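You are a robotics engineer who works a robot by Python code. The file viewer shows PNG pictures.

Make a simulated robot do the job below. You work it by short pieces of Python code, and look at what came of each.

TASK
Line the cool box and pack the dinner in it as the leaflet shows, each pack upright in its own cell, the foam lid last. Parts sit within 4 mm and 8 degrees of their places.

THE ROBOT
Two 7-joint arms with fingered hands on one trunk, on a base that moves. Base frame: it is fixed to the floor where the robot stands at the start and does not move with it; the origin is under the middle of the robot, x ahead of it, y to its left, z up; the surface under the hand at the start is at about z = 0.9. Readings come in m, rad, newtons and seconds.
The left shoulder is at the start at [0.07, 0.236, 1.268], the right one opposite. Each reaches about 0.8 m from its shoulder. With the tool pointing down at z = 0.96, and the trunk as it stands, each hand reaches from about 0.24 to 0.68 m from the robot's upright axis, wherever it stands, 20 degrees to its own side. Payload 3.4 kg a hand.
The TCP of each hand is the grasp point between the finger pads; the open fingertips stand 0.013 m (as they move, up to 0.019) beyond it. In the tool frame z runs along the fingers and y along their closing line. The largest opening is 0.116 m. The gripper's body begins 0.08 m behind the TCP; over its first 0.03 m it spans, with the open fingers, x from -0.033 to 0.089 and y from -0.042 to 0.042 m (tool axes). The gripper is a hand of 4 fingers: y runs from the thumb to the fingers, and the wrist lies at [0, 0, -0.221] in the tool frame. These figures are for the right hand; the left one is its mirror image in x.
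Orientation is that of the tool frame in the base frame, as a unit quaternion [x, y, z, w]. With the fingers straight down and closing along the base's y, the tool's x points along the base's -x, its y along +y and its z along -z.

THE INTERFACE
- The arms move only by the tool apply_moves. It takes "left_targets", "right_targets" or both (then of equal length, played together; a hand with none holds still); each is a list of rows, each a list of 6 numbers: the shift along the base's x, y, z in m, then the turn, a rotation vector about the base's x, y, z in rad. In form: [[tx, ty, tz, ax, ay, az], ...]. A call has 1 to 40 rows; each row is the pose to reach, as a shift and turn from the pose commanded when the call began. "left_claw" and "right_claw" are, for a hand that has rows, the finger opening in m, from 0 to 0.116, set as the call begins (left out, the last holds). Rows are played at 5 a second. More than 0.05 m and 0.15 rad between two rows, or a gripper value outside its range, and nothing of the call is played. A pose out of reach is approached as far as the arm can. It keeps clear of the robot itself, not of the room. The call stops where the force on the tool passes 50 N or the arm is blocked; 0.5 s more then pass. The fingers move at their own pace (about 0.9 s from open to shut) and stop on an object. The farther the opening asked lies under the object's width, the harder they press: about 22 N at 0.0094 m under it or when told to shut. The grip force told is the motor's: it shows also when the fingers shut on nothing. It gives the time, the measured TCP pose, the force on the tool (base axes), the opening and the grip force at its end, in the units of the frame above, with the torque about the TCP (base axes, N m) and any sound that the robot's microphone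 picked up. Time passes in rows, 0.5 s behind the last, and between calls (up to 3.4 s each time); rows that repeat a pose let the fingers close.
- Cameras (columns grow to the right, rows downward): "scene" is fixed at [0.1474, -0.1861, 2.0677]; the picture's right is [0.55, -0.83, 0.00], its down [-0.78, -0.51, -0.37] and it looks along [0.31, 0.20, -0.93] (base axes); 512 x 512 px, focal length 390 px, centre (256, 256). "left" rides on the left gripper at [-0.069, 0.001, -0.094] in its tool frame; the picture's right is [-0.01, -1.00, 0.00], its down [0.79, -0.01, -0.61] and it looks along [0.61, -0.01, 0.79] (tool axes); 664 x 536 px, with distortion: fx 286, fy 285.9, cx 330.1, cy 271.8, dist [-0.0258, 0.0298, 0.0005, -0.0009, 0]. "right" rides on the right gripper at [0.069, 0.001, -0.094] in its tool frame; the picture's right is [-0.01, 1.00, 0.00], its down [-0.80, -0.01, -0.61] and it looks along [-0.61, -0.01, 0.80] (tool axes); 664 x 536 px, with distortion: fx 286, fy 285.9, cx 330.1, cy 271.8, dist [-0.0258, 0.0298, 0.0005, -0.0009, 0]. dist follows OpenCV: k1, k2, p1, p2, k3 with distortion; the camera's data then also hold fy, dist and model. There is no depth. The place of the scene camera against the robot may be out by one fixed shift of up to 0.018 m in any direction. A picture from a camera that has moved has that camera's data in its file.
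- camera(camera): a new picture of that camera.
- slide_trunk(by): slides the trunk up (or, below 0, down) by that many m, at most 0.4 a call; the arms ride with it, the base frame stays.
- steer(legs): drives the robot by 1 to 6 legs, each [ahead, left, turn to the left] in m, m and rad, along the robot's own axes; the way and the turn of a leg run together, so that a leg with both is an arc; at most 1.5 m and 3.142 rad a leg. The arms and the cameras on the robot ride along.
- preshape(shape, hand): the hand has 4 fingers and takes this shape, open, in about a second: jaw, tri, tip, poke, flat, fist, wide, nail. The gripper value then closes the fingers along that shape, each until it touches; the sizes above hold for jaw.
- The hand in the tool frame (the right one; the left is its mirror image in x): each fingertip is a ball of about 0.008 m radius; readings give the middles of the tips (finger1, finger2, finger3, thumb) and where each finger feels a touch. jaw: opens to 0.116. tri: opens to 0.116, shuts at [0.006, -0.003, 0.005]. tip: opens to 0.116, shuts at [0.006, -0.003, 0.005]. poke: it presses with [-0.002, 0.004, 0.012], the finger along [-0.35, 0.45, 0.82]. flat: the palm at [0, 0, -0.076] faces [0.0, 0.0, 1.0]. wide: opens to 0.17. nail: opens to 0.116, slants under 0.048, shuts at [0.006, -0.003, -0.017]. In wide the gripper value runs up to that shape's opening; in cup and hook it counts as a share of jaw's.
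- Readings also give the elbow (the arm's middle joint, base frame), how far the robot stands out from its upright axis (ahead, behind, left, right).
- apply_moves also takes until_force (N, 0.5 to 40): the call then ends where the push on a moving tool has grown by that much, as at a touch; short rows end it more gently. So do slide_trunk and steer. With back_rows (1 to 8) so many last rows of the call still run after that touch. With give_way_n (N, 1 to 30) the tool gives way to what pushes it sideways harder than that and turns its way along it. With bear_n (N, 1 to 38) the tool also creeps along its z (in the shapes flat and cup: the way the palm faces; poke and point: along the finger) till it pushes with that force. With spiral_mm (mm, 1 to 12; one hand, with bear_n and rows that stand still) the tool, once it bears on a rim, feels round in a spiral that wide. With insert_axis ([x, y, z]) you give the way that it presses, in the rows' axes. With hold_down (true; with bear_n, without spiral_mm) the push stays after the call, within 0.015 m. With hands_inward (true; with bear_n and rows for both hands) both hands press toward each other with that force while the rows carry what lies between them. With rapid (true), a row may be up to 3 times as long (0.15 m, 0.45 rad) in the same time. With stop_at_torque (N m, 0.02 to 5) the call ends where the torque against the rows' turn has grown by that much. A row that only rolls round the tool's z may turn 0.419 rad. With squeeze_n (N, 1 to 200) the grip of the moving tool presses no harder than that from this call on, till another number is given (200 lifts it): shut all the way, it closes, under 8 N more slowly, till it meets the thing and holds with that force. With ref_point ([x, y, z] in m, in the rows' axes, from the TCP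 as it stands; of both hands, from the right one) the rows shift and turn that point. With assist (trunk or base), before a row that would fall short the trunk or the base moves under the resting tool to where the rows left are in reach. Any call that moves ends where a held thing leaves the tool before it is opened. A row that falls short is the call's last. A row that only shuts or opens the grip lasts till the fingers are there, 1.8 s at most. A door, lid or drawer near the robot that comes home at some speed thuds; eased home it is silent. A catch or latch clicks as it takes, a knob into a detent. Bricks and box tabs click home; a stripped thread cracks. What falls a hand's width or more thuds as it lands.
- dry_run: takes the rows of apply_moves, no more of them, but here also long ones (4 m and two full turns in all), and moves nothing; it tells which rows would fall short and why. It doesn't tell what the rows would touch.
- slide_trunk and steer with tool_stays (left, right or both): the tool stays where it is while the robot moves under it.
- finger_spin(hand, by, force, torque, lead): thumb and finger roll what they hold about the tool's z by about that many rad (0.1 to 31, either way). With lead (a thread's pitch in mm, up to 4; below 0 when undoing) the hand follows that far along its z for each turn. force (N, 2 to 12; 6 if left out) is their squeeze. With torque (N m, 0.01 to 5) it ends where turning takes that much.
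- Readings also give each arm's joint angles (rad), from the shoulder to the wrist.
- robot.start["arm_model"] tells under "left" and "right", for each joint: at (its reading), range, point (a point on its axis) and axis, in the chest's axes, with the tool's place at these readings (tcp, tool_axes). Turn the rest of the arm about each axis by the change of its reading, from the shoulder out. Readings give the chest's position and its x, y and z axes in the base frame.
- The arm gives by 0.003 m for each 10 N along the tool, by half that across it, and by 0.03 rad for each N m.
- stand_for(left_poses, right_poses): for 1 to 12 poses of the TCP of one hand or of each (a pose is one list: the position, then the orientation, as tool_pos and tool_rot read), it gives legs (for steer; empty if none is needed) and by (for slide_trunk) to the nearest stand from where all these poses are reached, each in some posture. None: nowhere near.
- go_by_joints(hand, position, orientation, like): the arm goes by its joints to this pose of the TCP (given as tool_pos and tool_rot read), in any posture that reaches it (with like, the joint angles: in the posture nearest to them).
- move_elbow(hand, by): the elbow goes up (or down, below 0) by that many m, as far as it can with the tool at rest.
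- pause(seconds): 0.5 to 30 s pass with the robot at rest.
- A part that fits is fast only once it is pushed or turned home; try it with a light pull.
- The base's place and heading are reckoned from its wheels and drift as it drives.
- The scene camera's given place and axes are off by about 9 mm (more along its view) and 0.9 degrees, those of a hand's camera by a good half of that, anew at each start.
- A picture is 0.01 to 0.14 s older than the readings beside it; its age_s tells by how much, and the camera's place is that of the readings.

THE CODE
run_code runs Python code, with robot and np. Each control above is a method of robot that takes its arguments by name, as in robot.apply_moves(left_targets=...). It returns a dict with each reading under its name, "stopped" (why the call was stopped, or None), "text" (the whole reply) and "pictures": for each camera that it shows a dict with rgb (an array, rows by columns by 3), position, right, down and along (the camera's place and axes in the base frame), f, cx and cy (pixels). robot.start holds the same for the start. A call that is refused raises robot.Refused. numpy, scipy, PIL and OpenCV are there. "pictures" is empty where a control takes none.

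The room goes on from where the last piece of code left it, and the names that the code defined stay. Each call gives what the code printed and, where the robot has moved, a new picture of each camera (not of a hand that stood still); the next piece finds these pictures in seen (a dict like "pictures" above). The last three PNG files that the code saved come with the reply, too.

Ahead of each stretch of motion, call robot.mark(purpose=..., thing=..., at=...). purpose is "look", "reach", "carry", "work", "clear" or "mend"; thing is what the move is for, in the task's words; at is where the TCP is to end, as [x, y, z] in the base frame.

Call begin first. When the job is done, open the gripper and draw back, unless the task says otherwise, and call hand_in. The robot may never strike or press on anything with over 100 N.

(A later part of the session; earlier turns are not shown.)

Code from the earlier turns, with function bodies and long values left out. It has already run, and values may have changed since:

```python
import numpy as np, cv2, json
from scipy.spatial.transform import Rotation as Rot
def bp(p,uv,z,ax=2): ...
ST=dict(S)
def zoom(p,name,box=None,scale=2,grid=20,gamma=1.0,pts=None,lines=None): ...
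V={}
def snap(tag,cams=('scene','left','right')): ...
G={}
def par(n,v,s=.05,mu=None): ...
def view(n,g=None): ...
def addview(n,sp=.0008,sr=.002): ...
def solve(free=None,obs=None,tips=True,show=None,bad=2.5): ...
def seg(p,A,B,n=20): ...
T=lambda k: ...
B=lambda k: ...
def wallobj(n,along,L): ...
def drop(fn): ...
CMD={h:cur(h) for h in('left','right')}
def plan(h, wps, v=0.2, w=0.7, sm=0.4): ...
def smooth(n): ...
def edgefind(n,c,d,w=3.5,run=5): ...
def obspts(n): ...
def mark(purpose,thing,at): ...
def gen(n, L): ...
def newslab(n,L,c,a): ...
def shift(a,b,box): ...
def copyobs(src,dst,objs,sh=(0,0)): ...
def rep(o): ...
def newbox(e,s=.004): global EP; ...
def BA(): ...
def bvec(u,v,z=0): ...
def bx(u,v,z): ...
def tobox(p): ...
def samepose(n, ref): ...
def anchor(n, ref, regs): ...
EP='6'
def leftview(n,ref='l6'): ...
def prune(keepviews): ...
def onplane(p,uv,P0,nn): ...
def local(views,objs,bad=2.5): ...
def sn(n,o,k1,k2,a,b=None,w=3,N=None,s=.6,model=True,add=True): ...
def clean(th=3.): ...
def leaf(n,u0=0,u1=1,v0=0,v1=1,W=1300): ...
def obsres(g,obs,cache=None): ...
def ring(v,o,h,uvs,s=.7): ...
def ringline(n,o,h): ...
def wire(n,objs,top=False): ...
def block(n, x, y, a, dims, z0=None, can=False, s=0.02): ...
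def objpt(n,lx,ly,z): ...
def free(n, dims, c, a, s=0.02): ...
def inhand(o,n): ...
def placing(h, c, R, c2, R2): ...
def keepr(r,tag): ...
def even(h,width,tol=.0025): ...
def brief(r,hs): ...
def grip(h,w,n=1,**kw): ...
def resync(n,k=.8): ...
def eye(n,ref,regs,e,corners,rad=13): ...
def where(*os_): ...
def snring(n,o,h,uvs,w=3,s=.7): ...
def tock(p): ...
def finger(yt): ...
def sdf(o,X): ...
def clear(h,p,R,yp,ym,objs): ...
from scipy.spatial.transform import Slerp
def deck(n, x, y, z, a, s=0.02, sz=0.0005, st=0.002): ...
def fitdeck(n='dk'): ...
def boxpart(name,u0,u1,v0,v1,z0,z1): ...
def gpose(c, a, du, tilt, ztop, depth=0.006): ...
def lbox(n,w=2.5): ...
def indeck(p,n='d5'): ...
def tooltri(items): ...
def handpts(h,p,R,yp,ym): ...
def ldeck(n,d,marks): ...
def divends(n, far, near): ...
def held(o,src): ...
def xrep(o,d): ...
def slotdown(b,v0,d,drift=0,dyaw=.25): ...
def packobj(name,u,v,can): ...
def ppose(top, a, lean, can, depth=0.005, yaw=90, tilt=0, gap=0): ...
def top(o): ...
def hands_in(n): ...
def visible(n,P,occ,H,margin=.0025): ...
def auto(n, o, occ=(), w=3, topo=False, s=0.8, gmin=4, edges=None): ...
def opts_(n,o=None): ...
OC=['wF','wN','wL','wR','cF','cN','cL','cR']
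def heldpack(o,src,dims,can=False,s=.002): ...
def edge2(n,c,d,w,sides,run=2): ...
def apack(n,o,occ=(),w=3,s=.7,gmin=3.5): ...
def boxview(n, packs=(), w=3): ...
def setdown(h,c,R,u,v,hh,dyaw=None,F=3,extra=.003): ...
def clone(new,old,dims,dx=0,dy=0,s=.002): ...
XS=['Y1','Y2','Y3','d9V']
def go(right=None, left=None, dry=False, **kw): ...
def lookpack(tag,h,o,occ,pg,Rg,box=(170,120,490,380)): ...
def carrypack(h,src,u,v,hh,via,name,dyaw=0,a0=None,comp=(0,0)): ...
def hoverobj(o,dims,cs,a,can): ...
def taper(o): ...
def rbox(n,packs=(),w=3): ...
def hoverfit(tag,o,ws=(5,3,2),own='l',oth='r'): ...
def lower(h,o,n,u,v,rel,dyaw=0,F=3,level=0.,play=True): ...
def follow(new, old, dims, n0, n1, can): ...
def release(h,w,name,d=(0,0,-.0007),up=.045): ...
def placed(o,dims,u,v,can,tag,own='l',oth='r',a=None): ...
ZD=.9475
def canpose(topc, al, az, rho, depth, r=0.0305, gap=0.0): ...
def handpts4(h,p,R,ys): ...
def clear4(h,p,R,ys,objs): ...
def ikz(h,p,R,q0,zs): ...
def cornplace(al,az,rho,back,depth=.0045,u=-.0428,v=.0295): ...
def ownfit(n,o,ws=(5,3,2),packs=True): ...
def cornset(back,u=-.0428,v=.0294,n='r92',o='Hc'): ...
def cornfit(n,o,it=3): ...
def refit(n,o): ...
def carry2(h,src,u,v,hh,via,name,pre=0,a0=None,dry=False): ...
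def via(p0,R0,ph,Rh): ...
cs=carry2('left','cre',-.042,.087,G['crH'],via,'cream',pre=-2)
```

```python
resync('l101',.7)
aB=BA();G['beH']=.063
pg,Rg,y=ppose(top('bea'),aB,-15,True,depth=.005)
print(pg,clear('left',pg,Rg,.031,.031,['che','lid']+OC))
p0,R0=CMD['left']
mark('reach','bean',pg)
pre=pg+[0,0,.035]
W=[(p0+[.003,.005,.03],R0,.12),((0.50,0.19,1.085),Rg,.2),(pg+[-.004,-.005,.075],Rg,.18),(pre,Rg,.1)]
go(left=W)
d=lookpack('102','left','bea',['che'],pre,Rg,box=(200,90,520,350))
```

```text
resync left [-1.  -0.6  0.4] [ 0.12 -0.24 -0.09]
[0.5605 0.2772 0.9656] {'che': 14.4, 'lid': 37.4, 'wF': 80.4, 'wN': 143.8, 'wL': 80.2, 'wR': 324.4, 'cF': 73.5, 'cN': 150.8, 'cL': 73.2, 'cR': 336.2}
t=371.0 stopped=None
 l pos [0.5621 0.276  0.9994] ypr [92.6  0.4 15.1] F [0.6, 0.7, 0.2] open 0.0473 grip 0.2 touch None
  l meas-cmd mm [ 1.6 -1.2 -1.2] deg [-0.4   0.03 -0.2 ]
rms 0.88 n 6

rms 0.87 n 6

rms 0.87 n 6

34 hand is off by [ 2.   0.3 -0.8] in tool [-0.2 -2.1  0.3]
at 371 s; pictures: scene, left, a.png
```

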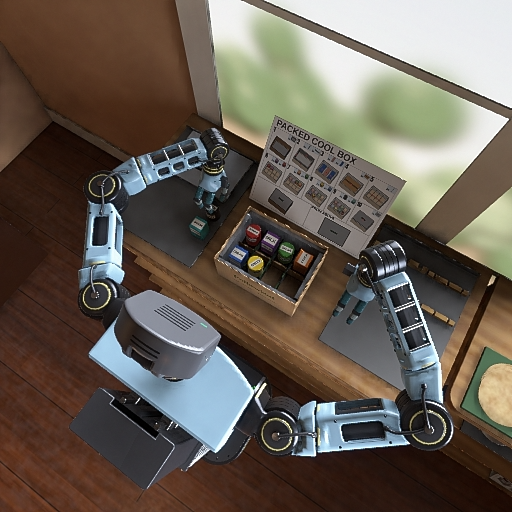

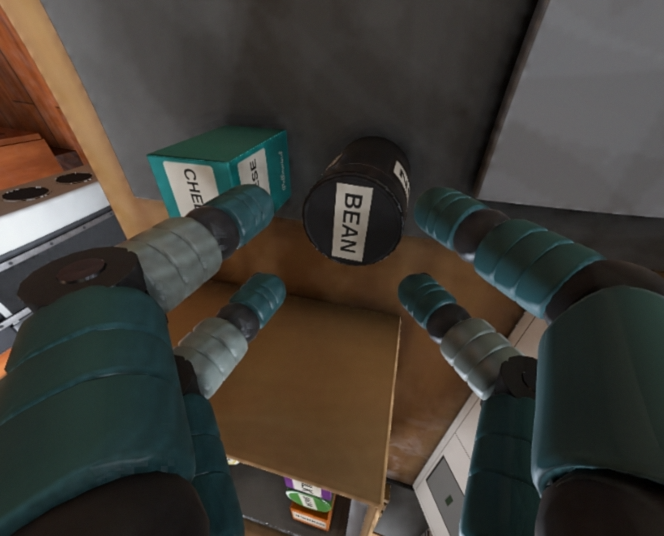

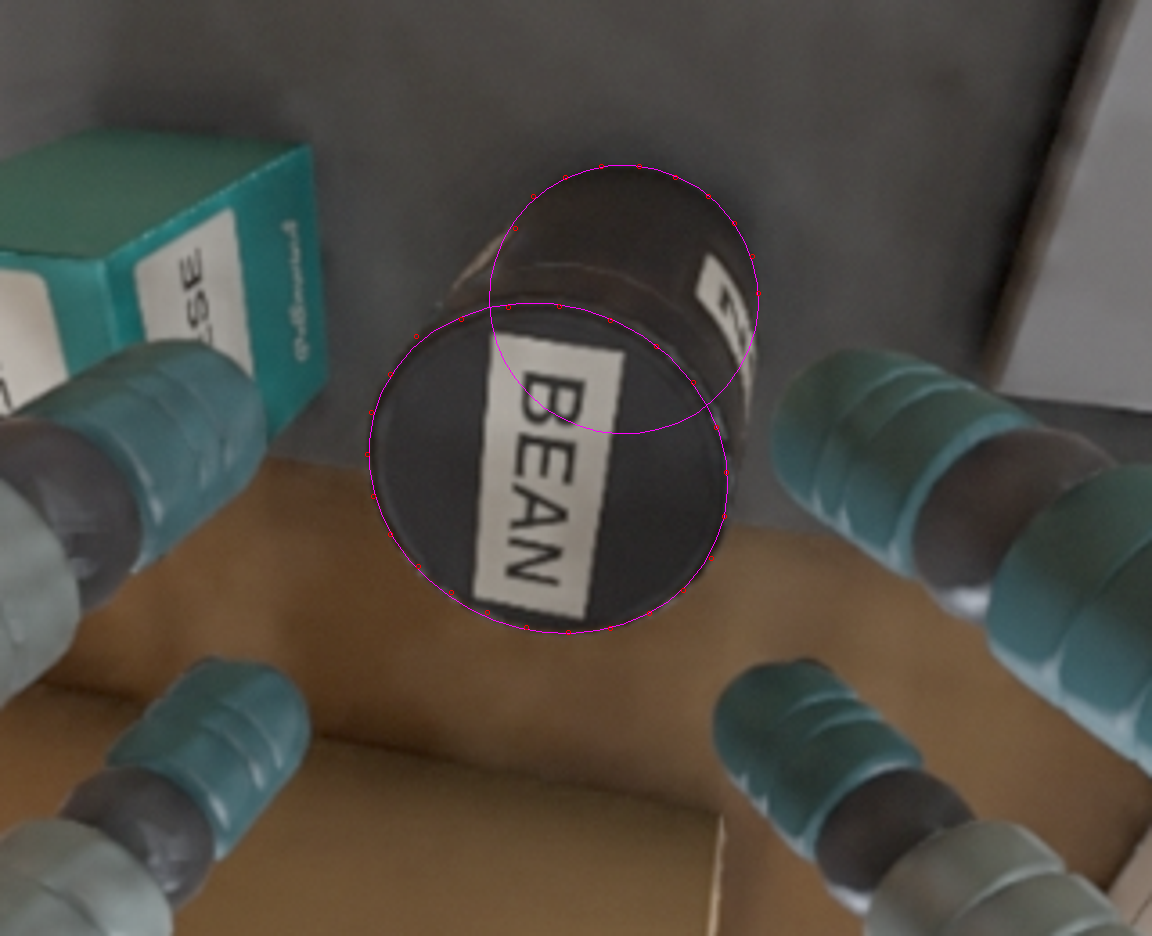

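```python
resync('l102',.55)
go(left=[(pg,Rg,.06)],sm=.3)
d=lookpack('103','left','bea',['che'],pg,Rg)
```

```text
resync left [ 2.   0.3 -0.8] [-0.18  0.23 -0.12]
t=372.5 stopped=None
 l pos [0.5595 0.2779 0.9651] ypr [92.5 -0.  15. ] F [-0.6, -0.6, -0.1] open 0.0473 grip 0.0 touch None
  l meas-cmd mm [-1.   0.7 -0.5] deg [ 0.01 -0.04 -0.25]
rms 1.63 n 6

rms 1.21 n 6

rms 0.71 n 6

32 hand is off by [-0.4  0.8 -0.7] in tool [-0.8  0.2  0.8]
at 373 s; pictures: scene, left, a.png
```

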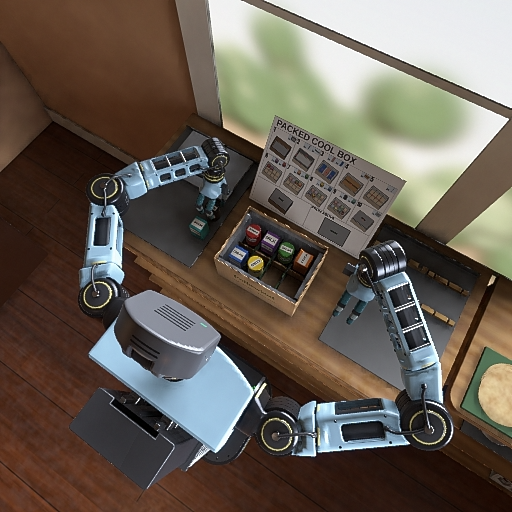

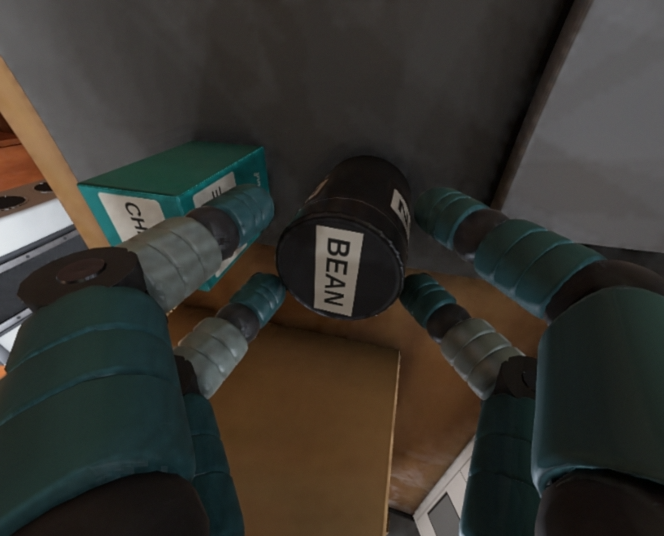

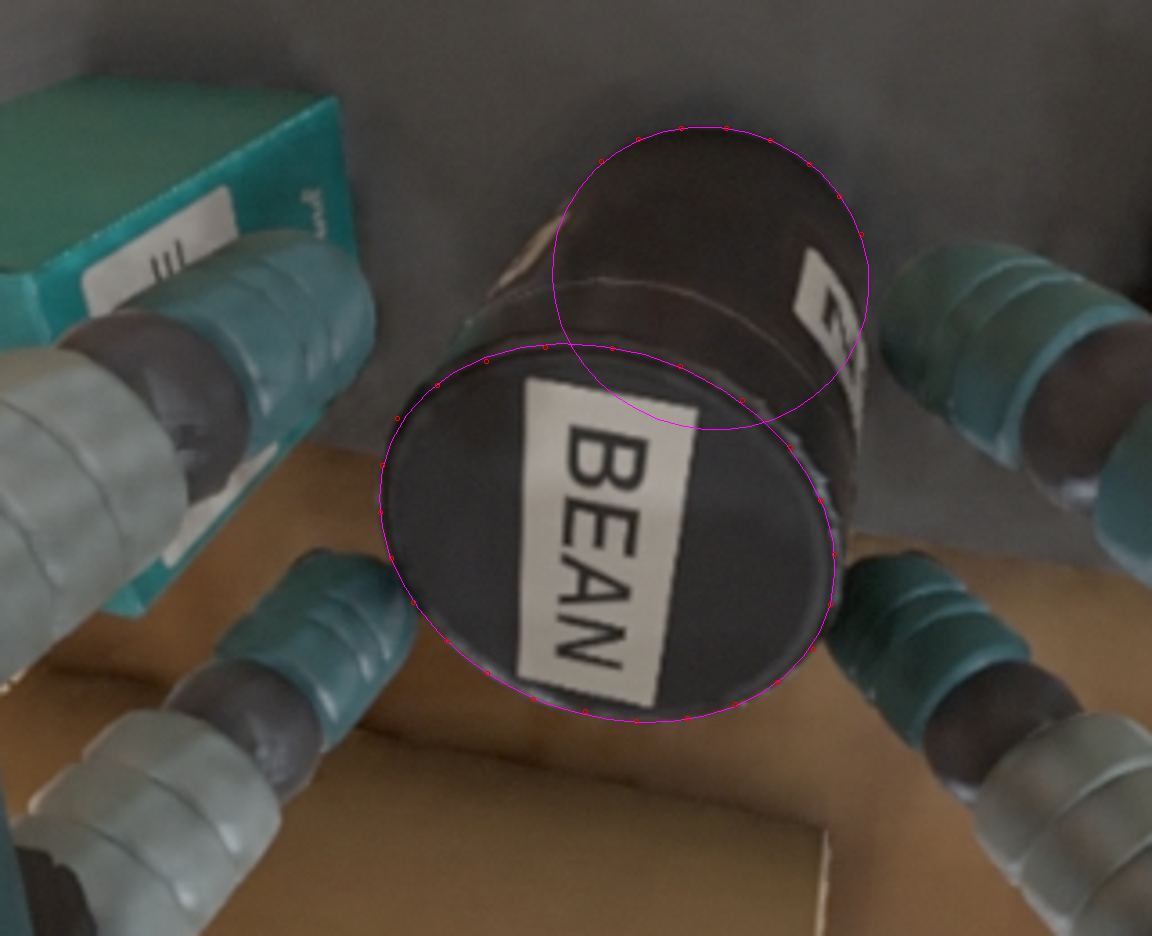

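```python
grip('left',0.0,squeeze_n=10)
d=lookpack('104','left','bea',['che'],pg,Rg)
resync('l104',.8)
def via(p0,R0,ph,Rh):
    sl=Slerp([0,1],Rot.concatenate([R0,Rh]))
    return [(p0+[0,0,.025],R0,.07),(p0+[-.003,-.012,.11],sl(.2),.16),((0.535,0.20,1.114),sl(.6),.2),((ph[0]+.002,ph[1]+.015,1.112),Rh,.2)]
print(carry2('left','bea',-.0425,-.0868,G['beH'],via,'bean',pre=-2,a0=aB,dry=True))
```

```text
t=374.0 stopped=None
 l pos [0.5597 0.2778 0.9649] ypr [92.6 -0.1 14.9] F [-0.18, -0.1, 0.06] open 0.0311 grip 7.7 touch [[-0.0155, 0.0157, 0.0037], [0.0162, 0.0169, 0.0033], [0.0154, -0.0193, 0.0059], [-0.0154, -0.0193, 0.0052]]
rms 1.74 n 6

rms 1.09 n 6

rms 0.95 n 6

31 hand is off by [-1.1  0.5 -1.1] in tool [-0.6  0.8  1.3]
resync left [-1.1  0.5 -1.1] [ 0.13 -0.19 -0.09]
[ 0.4684 -0.0702  1.0438] {'wF': 60.3, 'wN': -0.9, 'wL': 128.8, 'wR': 3.5, 'cF': 73.5, 'cN': 7.6, 'cL': 136.5, 'cR': 16.2, 'ld': 10.2, 'x0': 5.0, 'x1': 58.6, 'x2': 110.6, 'Qmil': 67.4, 'Qtom': 101.5, 'Qnoo': 6.5, 'Qsal': 21.8, 'Qcor': 68.6, 'Qcre': 94.2}
20 ['every row is in reach']
True
at 374 s; pictures: scene, left, a.png
```

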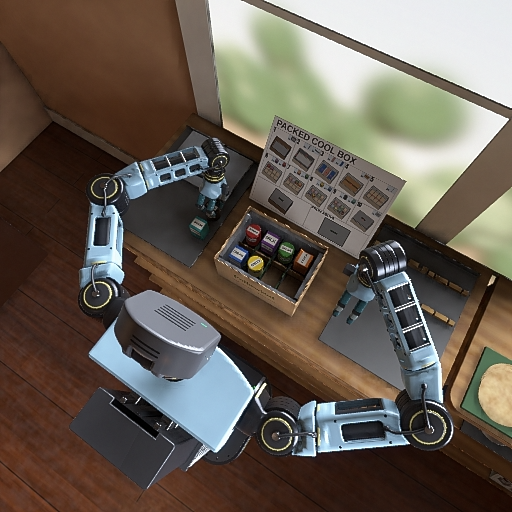

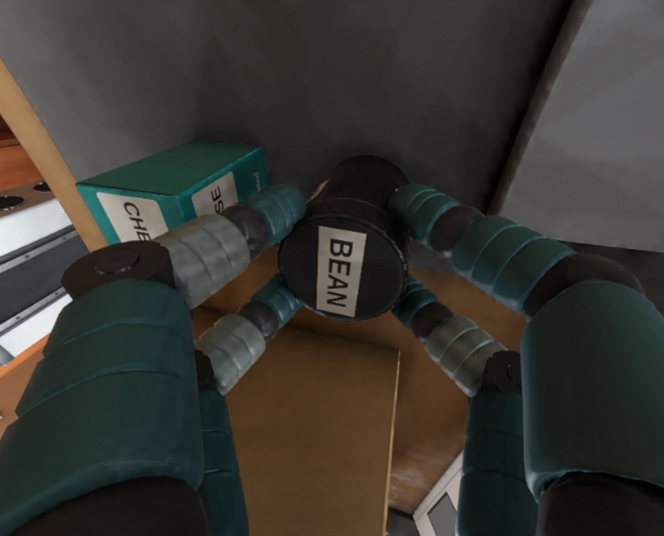

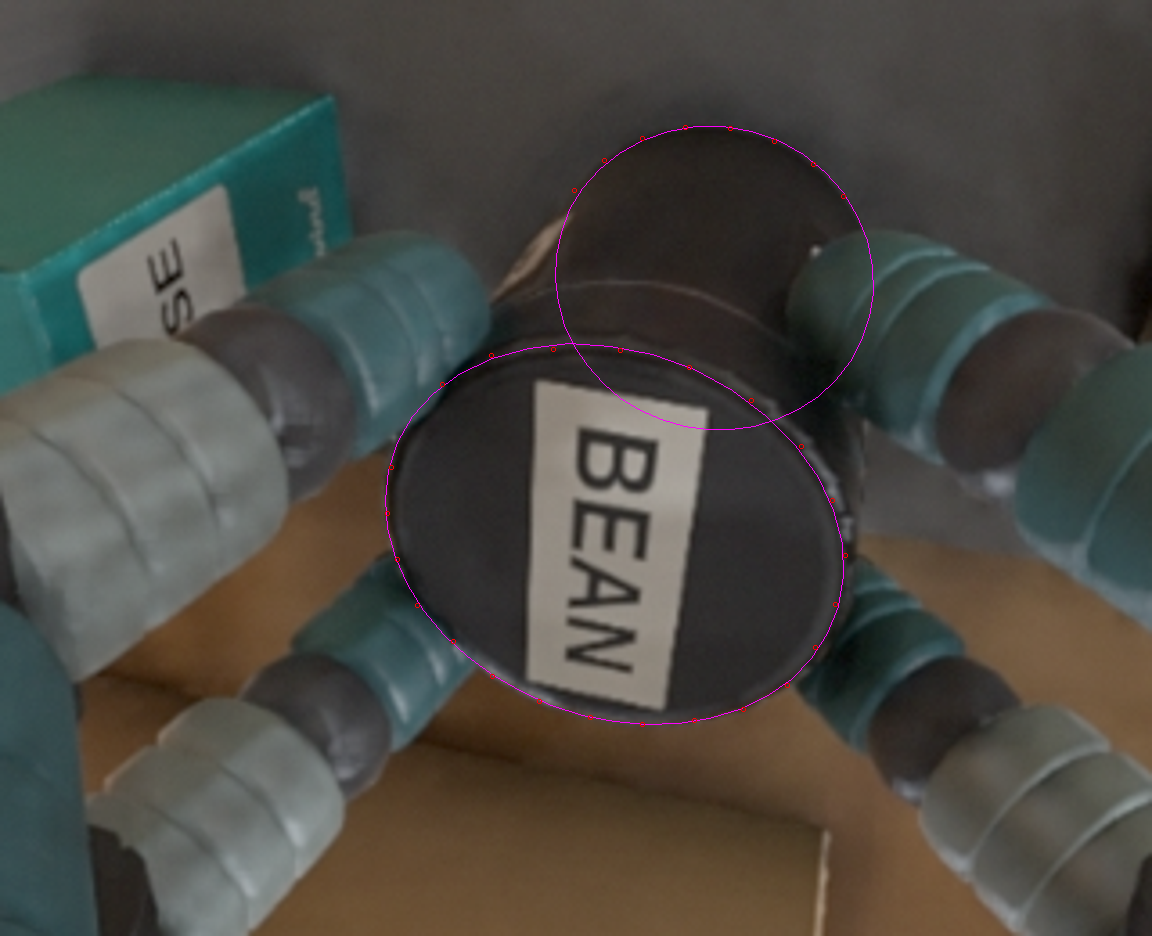

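```python
cs=carry2('left','bea',-.042,-.0868,G['beH'],via,'bean',pre=-1.5,a0=aB)
snap('105');addview('l105',.0013);addview('r105',.0013)
hoverobj('Hb',('beD','beD','beH'),cs,BA(),True)
c,R=hoverfit('105','Hb')
zoom(V['l105'],'a.png',(130,30,560,420),scale=3,grid=0,gamma=.7,lines=wire('l105',['Hb','box'+EP]+XS,top=False),pts=opts_('l105'))
zoom(V['r105'],'b.png',(180,200,440,430),scale=4.5,grid=0,gamma=.8,lines=wire('r105',['Hb','box'+EP]),pts=opts_('r105'))
```

```text
[ 0.4691 -0.0702  1.0438] {'wF': 59.3, 'wN': 0.0, 'wL': 128.6, 'wR': 3.5, 'cF': 72.6, 'cN': 8.7, 'cL': 136.4, 'cR': 16.2, 'ld': 9.6, 'x0': 4.9, 'x1': 58.6, 'x2': 110.3, 'Qmil': 67.2, 'Qtom': 100.8, 'Qnoo': 5.5, 'Qsal': 21.1, 'Qcor': 68.8, 'Qcre': 94.3}
t=378.7 stopped=None
 l pos [ 0.4702 -0.0717  1.0442] ypr [92.5  0.3 13.7] F [-0.1, -0.5, -1.4] open 0.0302 grip 10.1 touch [[-0.0152, 0.0151, 0.0028], [0.0163, 0.0166, 0.0028], [0.0151, -0.0191, 0.0052], [-0.0154, -0.0183, 0.0032]]
  l meas-cmd mm [ 1.1 -1.5  0.4] deg [-0.36  0.33 -0.25]
rms 1.66 n 18
  bad ('l105', 'Hb', 'ring', 1) [ 0.  -2.   3.9 -1.1 -0.9  8.1]
Hbx=0.4692(0.2) Hby=-0.0720(0.2) Hbz=1.0196(0.2) Hba=0.0486(0.1) Hbp=0.0166(4.3) Hbr=-0.0061(3.9)
rms 1.22 n 18
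Hbx=0.4691(0.2) Hby=-0.0725(0.2) Hbz=1.0193(0.2) Hba=0.0486(0.1) Hbp=0.0194(4.2) Hbr=-0.0061(3.3)
rms 1.06 n 18
Hbx=0.4692(0.2) Hby=-0.0727(0.2) Hbz=1.0193(0.2) Hba=0.0486(0.1) Hbp=0.0202(4.1) Hbr=-0.0056(3.3)
tool [ 0.4693 -0.0719  1.0439] cmd [ 0.4691 -0.0702  1.0438] in hand [ 0.8 -5.6 23.9] obj in box [ -42.2  -88.9 1019.3] ypr [ 0.    1.16 -0.32]
bottom [-42.9 -89.  987.8] top [ -41.6  -88.7 1050.8]
at 379 s; pictures: scene, left, a.png, b.png
```

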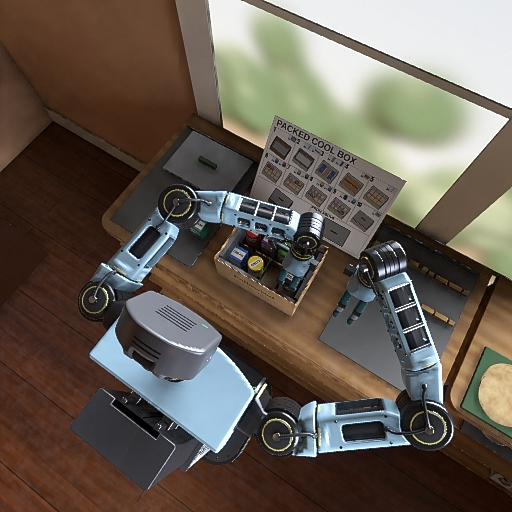

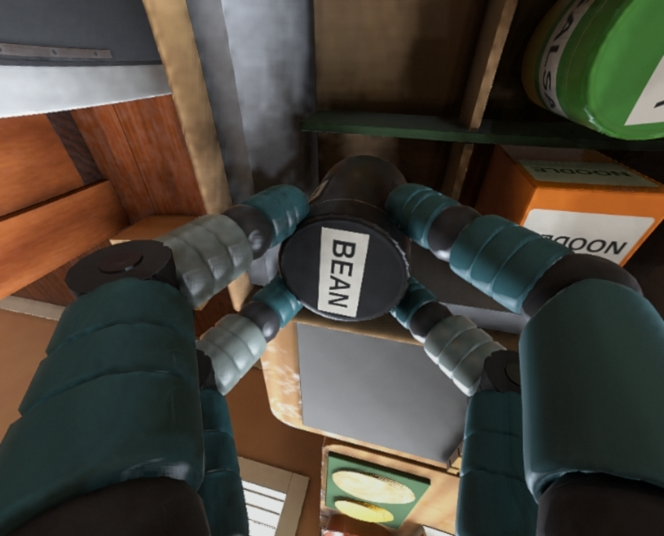

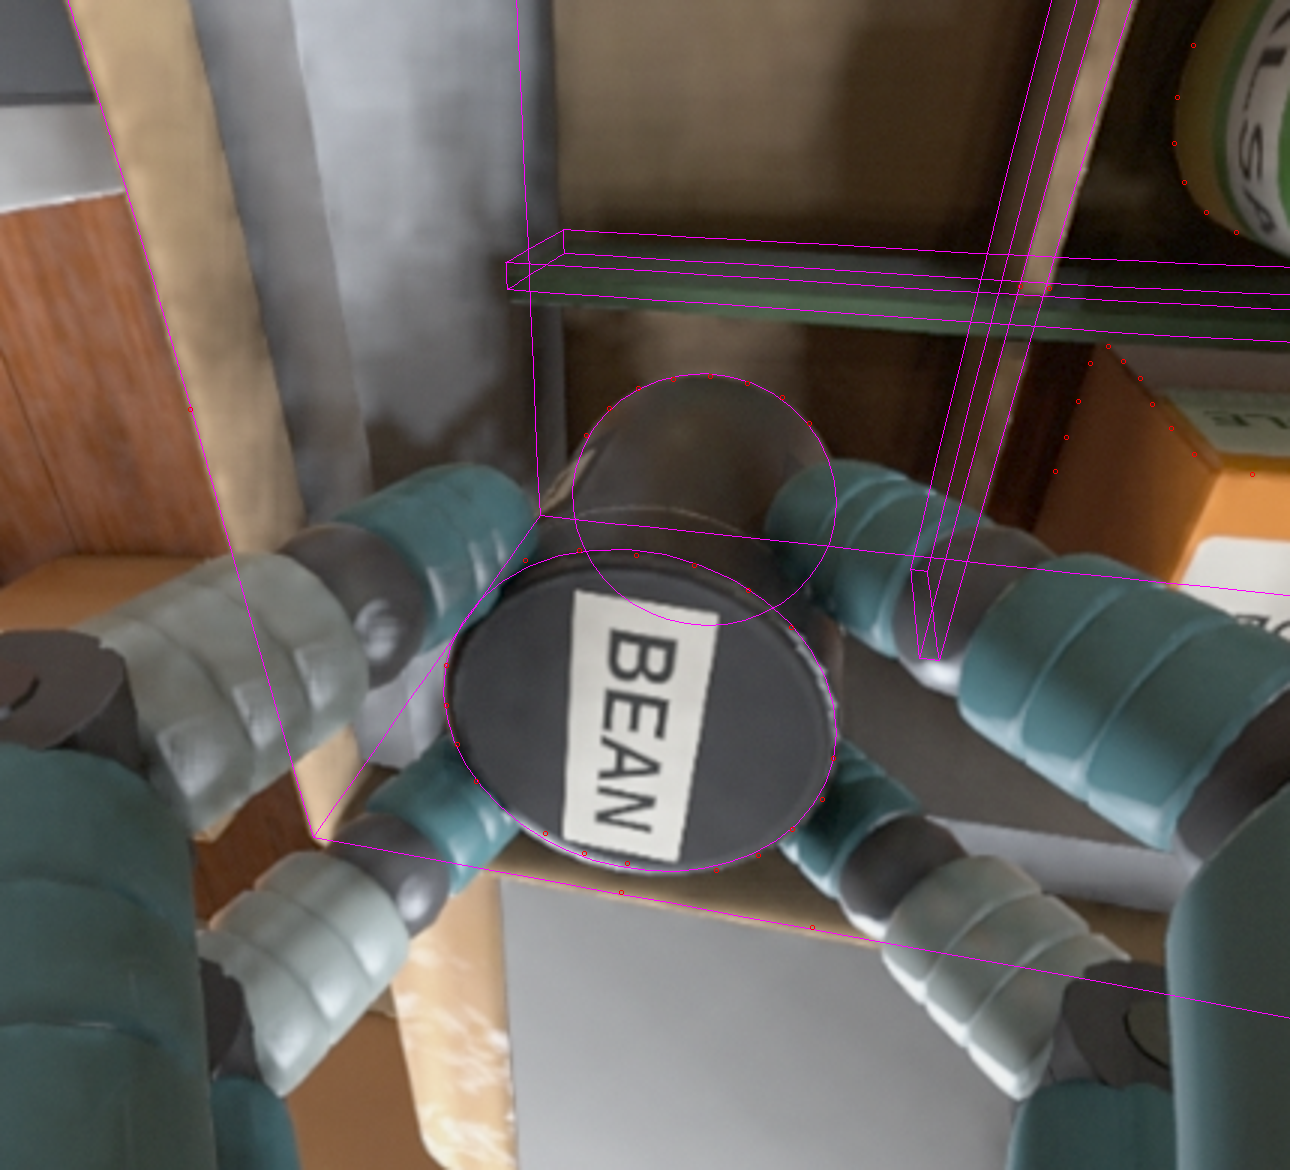

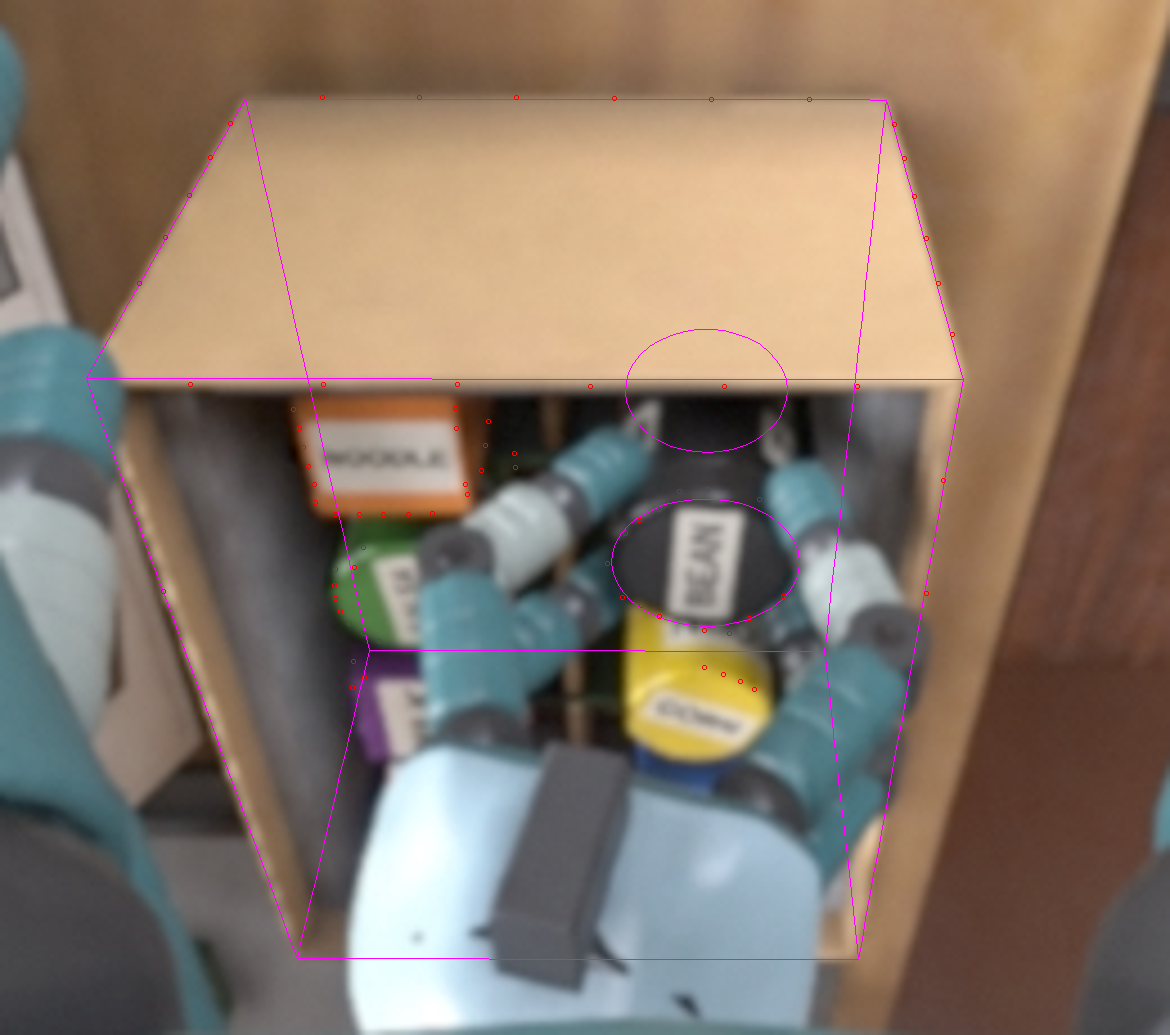

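```python
mark('carry','bean',CMD['left'][0]-[0,0,.041])
lower('left','Hb','l105',-.0427,-.0879,.038,level=0.)
snap('106');addview('l106',.0013);addview('r106',.0013)
follow('Sb','Hb',('beD','beD','beH'),'l105','l106',True)
c,R=hoverfit('106','Sb',ws=(5,3,2))
zoom(V['l106'],'a.png',(130,30,560,420),scale=3,grid=0,gamma=.7,lines=wire('l106',['Sb','box'+EP]+XS,top=False),pts=opts_('l106'))
zoom(V['r106'],'b.png',(180,200,440,430),scale=4.5,grid=0,gamma=.8,lines=wire('r106',['Sb','box'+EP]),pts=opts_('r106'))
```

```text
released room {'wN': 1.2, 'wR': 3.1, 'cN': 9.8, 'ld': 10.7, 'x0': 5.9, 'Qnoo': 6.1}
t=382.0 stopped=stopped in row 10 (left hand): the force on the tool changed by as much as was asked; the commanded pose now lies on the row's line, as far along as the tool got
 l pos [ 0.4692 -0.0694  1.0026] ypr [92.5  0.  13.6] F [0.1, 0.0, -0.2] open 0.0309 grip 10.3 touch [[-0.0143, 0.0148, 0.0023], [0.0157, 0.0172, 0.0033], [0.0152, -0.019, 0.0046], [-0.0151, -0.0183, 0.0041]]
  l meas-cmd mm [-0.  -0.4 -0. ] deg [-0.12  0.26 -0.28]
went down 41.6 expected 40.3
rms 1.58 n 18
Sbx=0.4699(0.2) Sby=-0.0700(0.4) Sbz=0.9801(0.2) Sba=0.0470(0.1) Sbp=0.0187(6.7) Sbr=-0.0106(7.8)
rms 1.27 n 18
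Sbx=0.4701(0.2) Sby=-0.0692(0.3) Sbz=0.9807(0.2) Sba=0.0470(0.1) Sbp=0.0174(6.5) Sbr=-0.0125(8.0)
rms 0.99 n 18
Sbx=0.4704(0.2) Sby=-0.0687(0.4) Sbz=0.9810(0.2) Sba=0.0470(0.1) Sbp=0.0184(6.5) Sbr=-0.0083(9.1)
tool [ 0.4702 -0.0695  1.0028] cmd [ 0.4692 -0.069   1.0026] in hand [-0.8 -5.4 21.1] obj in box [-40.9 -84.9 981. ] ypr [-0.09  1.05 -0.48]
bottom [-41.4 -85.2 949.5] top [ -40.3  -84.6 1012.5]
at 382 s; pictures: scene, left, a.png, b.png
```

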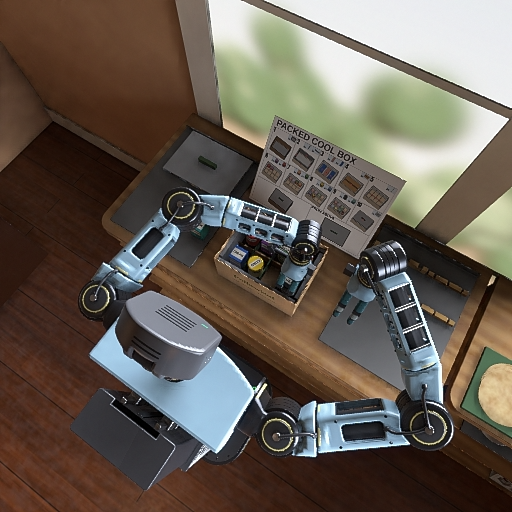

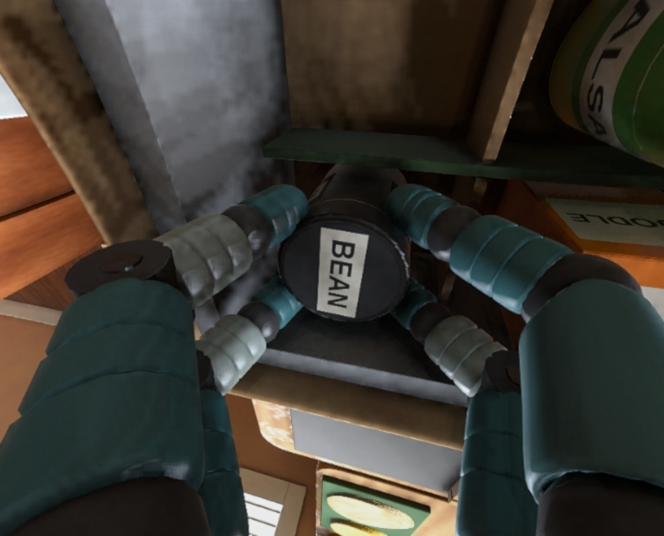

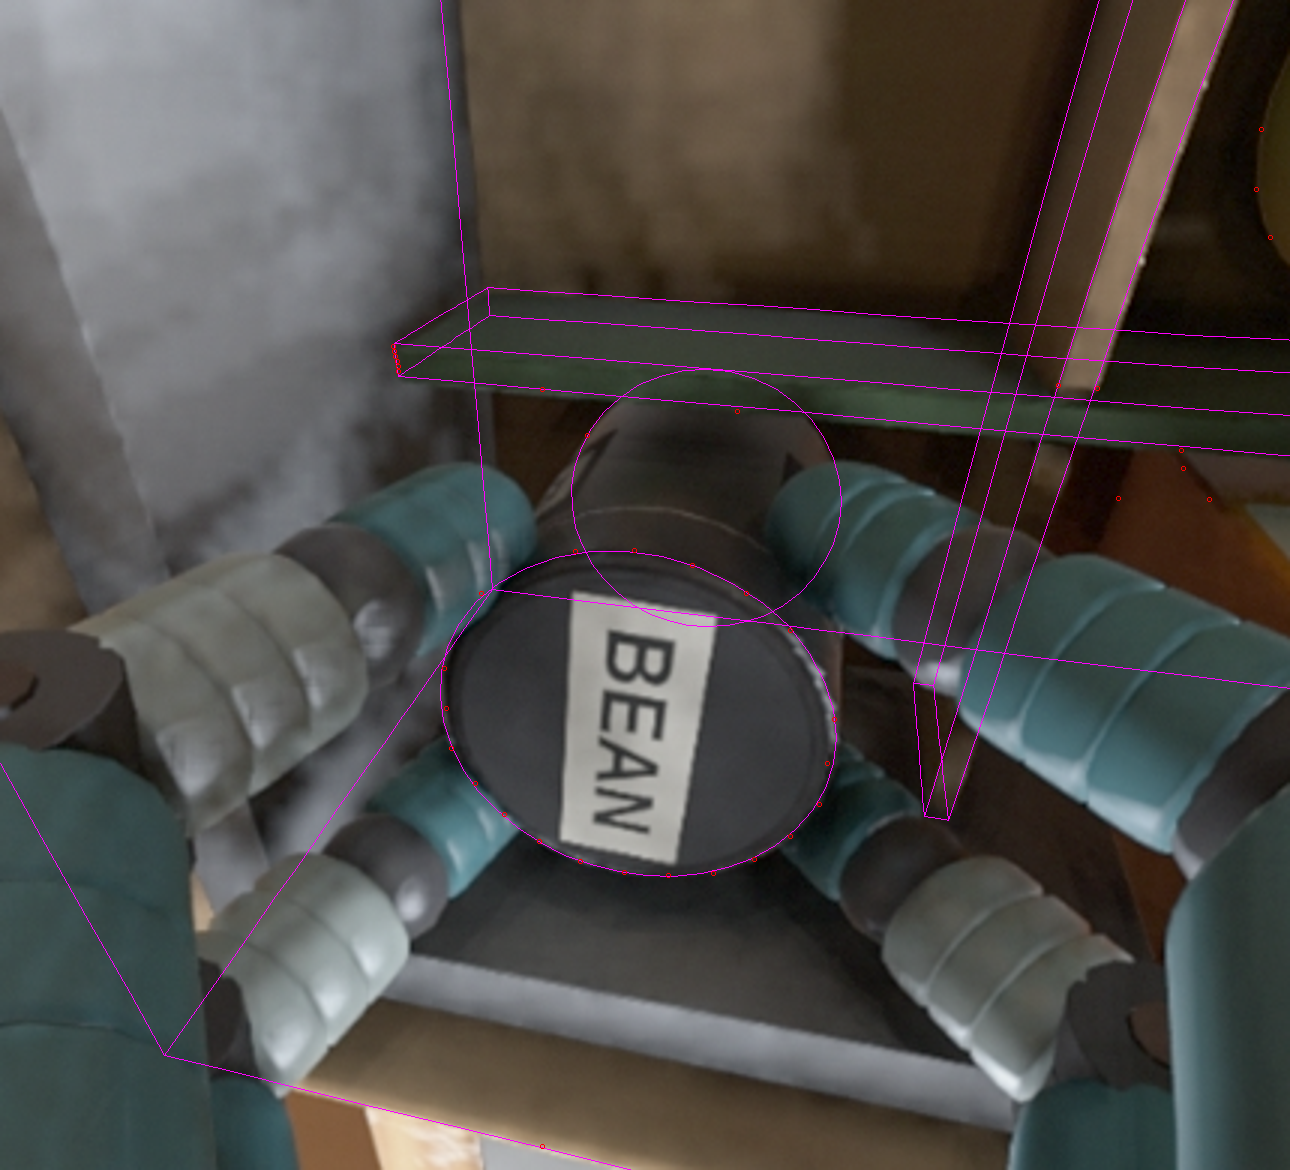

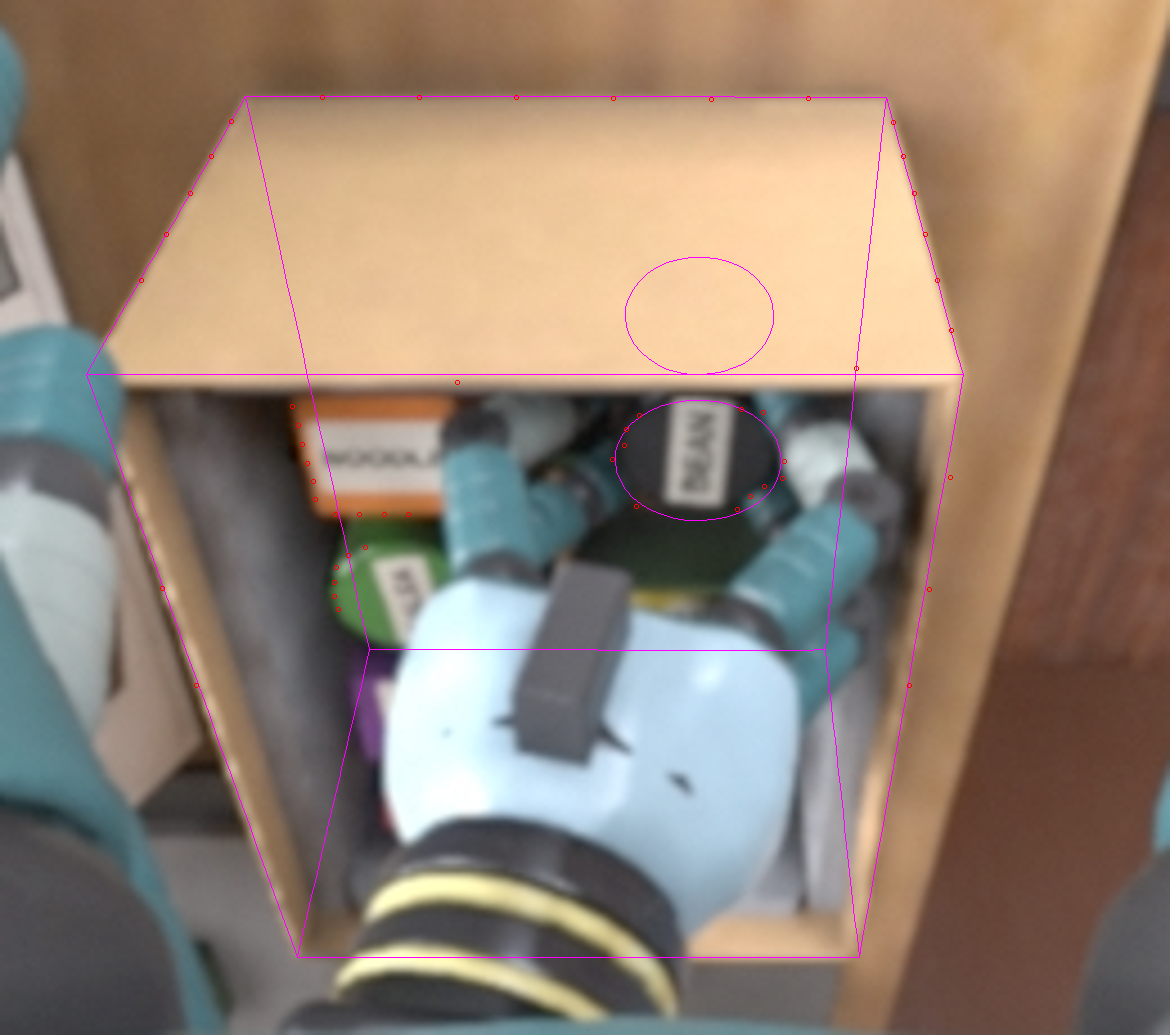

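```python
def labelquad(n,box,thr=None):
    x0,y0,x1,y1=box;im=V[n]['rgb'][y0:y1,x0:x1].astype(np.float32);S=8
    im=cv2.resize(im,None,fx=S,fy=S,interpolation=cv2.INTER_CUBIC);g=im.min(2)
    t=thr or (np.percentile(g,97)+np.percentile(g,20))/2
    m=(g>t).astype(np.uint8);k,lab,st,ce=cv2.connectedComponentsWithStats(m)
    i=1+np.argmax(st[1:,4]);pts=np.argwhere(lab==i)[:,::-1];hull=cv2.convexHull(pts.astype(np.int32))[:,0]
    return (hull+.5)/S-.5+[x0,y0]
def labelcentre(n,box,z,thr=None):
    P=bp(view(n),labelquad(n,box,thr),z);(cx,cy),(a,b),ang=cv2.minAreaRect((P[:,:2]*1000).astype(np.float32))
    return np.round(tobox([cx/1000,cy/1000,z])*1000,1),round(a,1),round(b,1)
for z in(1.010,1.0115,1.013):
    print(z,labelcentre('l106',(305,218,380,325),z),labelcentre('r106',(322,287,348,318),z),'noodle',labelcentre('r101',(246,289,287,313),z))
```

```text
1.01 (array([ -40.8,  -87.7, 1010. ]), 37.1, 15.2) (array([ -40.3,  -85.7, 1010. ]), 38.7, 16.0) noodle (array([  42.5,  -83.6, 1010. ]), 39.0, 26.7)
1.0115 (array([ -40.5,  -86.5, 1011.5]), 36.4, 14.9) (array([ -40.3,  -87.1, 1011.5]), 38.4, 15.9) noodle (array([  42. ,  -85. , 1011.5]), 38.7, 26.5)
1.013 (array([ -40.2,  -85.2, 1013. ]), 35.6, 14.6) (array([ -40.2,  -88.5, 1013. ]), 38.2, 15.8) noodle (array([  41.6,  -86.4, 1013. ]), 38.5, 26.3)
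at 382 s; pictures: none, as the robot has not moved
```

```python
sh=bvec(-.0014,-.0002,0)
p0,R0=CMD['left'];mark('carry','bean',p0+sh)
go(left=[(p0+[0,0,.002]+.3*sh,R0,.02),(p0+[0,0,.002]+sh,R0,.01),(p0+sh+[0,0,-.0012],R0,.015)],sm=0)
snap('107');addview('l107',.0013);addview('r107',.0013)
hoverobj('Sb',('beD','beD','beH'),bx(-.042,-.087,ZD+G['beH']/2),BA(),True);par('Sbp',.018,.015);par('Sbr',0,.015)
c,R=hoverfit('107','Sb',ws=(4,3,2))
for z in(1.010,1.0115): print(z,labelcentre('l107',(305,218,380,325),z),labelcentre('r107',(322,287,350,318),z))
zoom(V['l107'],'a.png',(130,30,560,420),scale=3,grid=0,gamma=.7,lines=wire('l107',['Sb','box'+EP]+XS,top=False),pts=opts_('l107'))
```

```text
t=383.3 stopped=None
 l pos [ 0.4679 -0.0715  1.0036] ypr [92.5  0.2 13.7] F [-0.5, -0.3, 3.8] open 0.0309 grip 10.0 touch [[-0.0147, 0.0144, 0.004], [0.016, 0.0163, 0.0035], [0.0146, -0.019, 0.0045], [-0.0152, -0.0181, 0.0042]]
  l meas-cmd mm [ 0.1 -2.2  2.2] deg [-0.28  0.25 -0.26]
rms 1.83 n 18
Sbx=0.4688(0.3) Sby=-0.0713(0.4) Sbz=0.9785(0.3) Sba=0.0486(0.1) Sbp=0.0036(9.3) Sbr=0.0077(11.2)
rms 1.45 n 18
Sbx=0.4678(0.2) Sby=-0.0719(0.2) Sbz=0.9780(0.2) Sba=0.0486(0.1) Sbp=0.0179(4.4) Sbr=0.0031(5.0)
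rms 1.16 n 18
Sbx=0.4677(0.2) Sby=-0.0720(0.3) Sbz=0.9783(0.2) Sba=0.0486(0.1) Sbp=0.0166(4.3) Sbr=0.0023(5.1)
tool [ 0.4676 -0.0714  1.0018] cmd [ 0.4678 -0.0693  1.0014] in hand [ 0.5 -5.6 22.8] obj in box [-43.7 -88.1 978.3] ypr [-0.    0.95  0.13]
bottom [-44.2 -88.  946.8] top [ -43.2  -88.2 1009.8]
1.01 (array([ -43.3,  -88.8, 1010. ]), 36.8, 15.0) (array([ -42.7,  -86.3, 1010. ]), 38.7, 15.9)
1.0115 (array([ -43. ,  -87.6, 1011.5]), 36.1, 14.7) (array([ -42.6,  -87.7, 1011.5]), 38.4, 15.8)
at 383 s; pictures: scene, a.png
```

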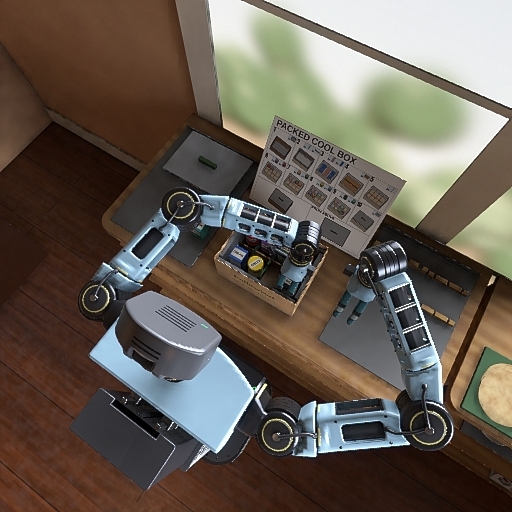

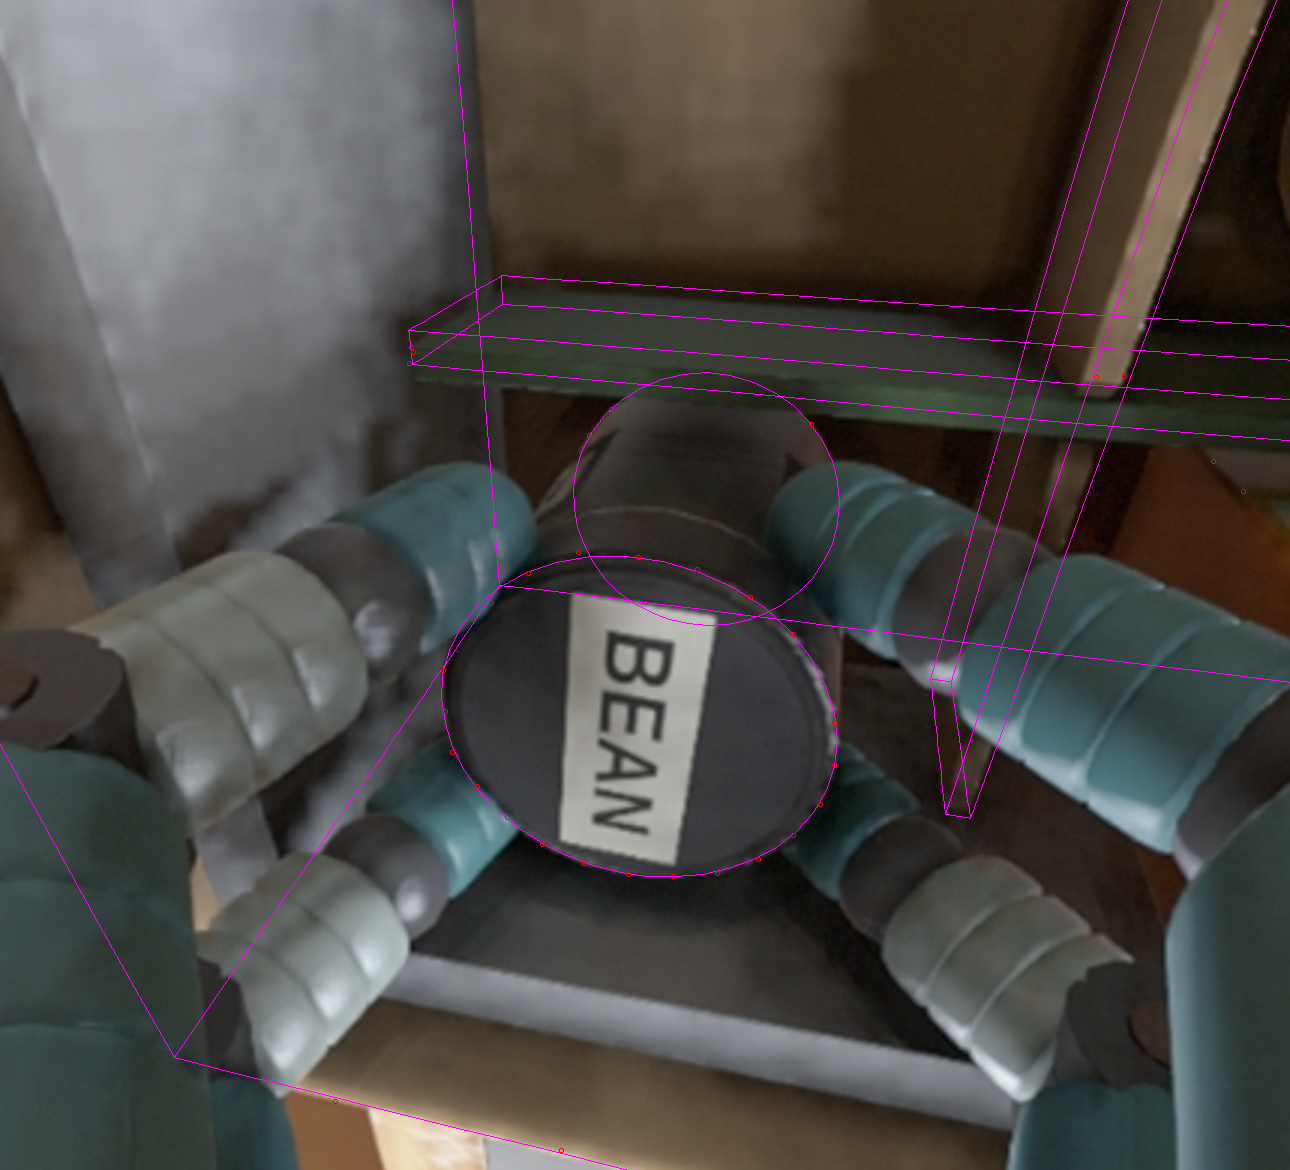

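```python
print(ST['left_fingertips'])
release('left',.0395,'bean',d=(.0004,0,.0015),up=.05)
snap('108');addview('l108',.0013);addview('r108',.0013)
placed('Qbea',('beD','beD','beH'),-.0435,-.0877,True,'108')
for z in(1.010,1.0115): print(z,labelcentre('r108',(322,287,352,318),z))
zoom(V['l108'],'a.png',(130,30,560,420),scale=3,grid=0,gamma=.7,lines=wire('l108',['Qbea','box'+EP]+XS,top=False),pts=opts_('l108'))
zoom(V['r108'],'b.png',(180,200,440,430),scale=4.5,grid=0,gamma=.8,lines=wire('r108',['Qbea','box'+EP]),pts=opts_('r108'))
```

```text
[[-0.02, 0.0205, 0.0045], [0.0193, 0.023, 0.0033], [0.0196, -0.0241, 0.004], [-0.019, -0.0208, 0.0037]]
t=384.6 stopped=None
 l pos [ 0.4692 -0.0727  1.0017] ypr [92.5  0.3 13.7] F [-0.55, 0.03, 0.46] open 0.0377 grip 0.1 touch None
  l meas-cmd mm [ 1.  -3.4 -1.2] deg [-0.36  0.33 -0.25]
[[-0.0191, 0.0263, 0.0037], [0.0191, 0.0263, 0.0055], [0.0185, -0.0266, 0.0041], [-0.0191, -0.0257, 0.0041]]
t=386.2 stopped=None
 l pos [ 0.4668 -0.0714  1.0521] ypr [92.5  0.  13.3] F [-0.5, -1.2, 0.4] open 0.0391 grip 0.0 touch None
  l meas-cmd mm [-1.4 -2.1 -0.8] deg [-0.11 -0.06 -0.28]
rms 1.38 n 15
  bad ('l108', 'box30', (-1, -1, 1), (-1, 1, 1)) [3.3]
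Qbeax=0.4675(0.2) Qbeay=-0.0708(0.2) Qbeaz=0.9476(0.3)
rms 1.14 n 15
Qbeax=0.4679(0.2) Qbeay=-0.0703(0.2) Qbeaz=0.9477(0.3)
rms 0.98 n 15
Qbeax=0.4681(0.2) Qbeay=-0.0702(0.2) Qbeaz=0.9479(0.3)
Qbea [-43.2 -86.3] yaw 
1.01 (array([ -43.3,  -87. , 1010. ]), 38.4, 16.3)
1.0115 (array([ -43.3,  -88.4, 1011.5]), 38.2, 16.2)
at 386 s; pictures: scene, left, a.png, b.png
```

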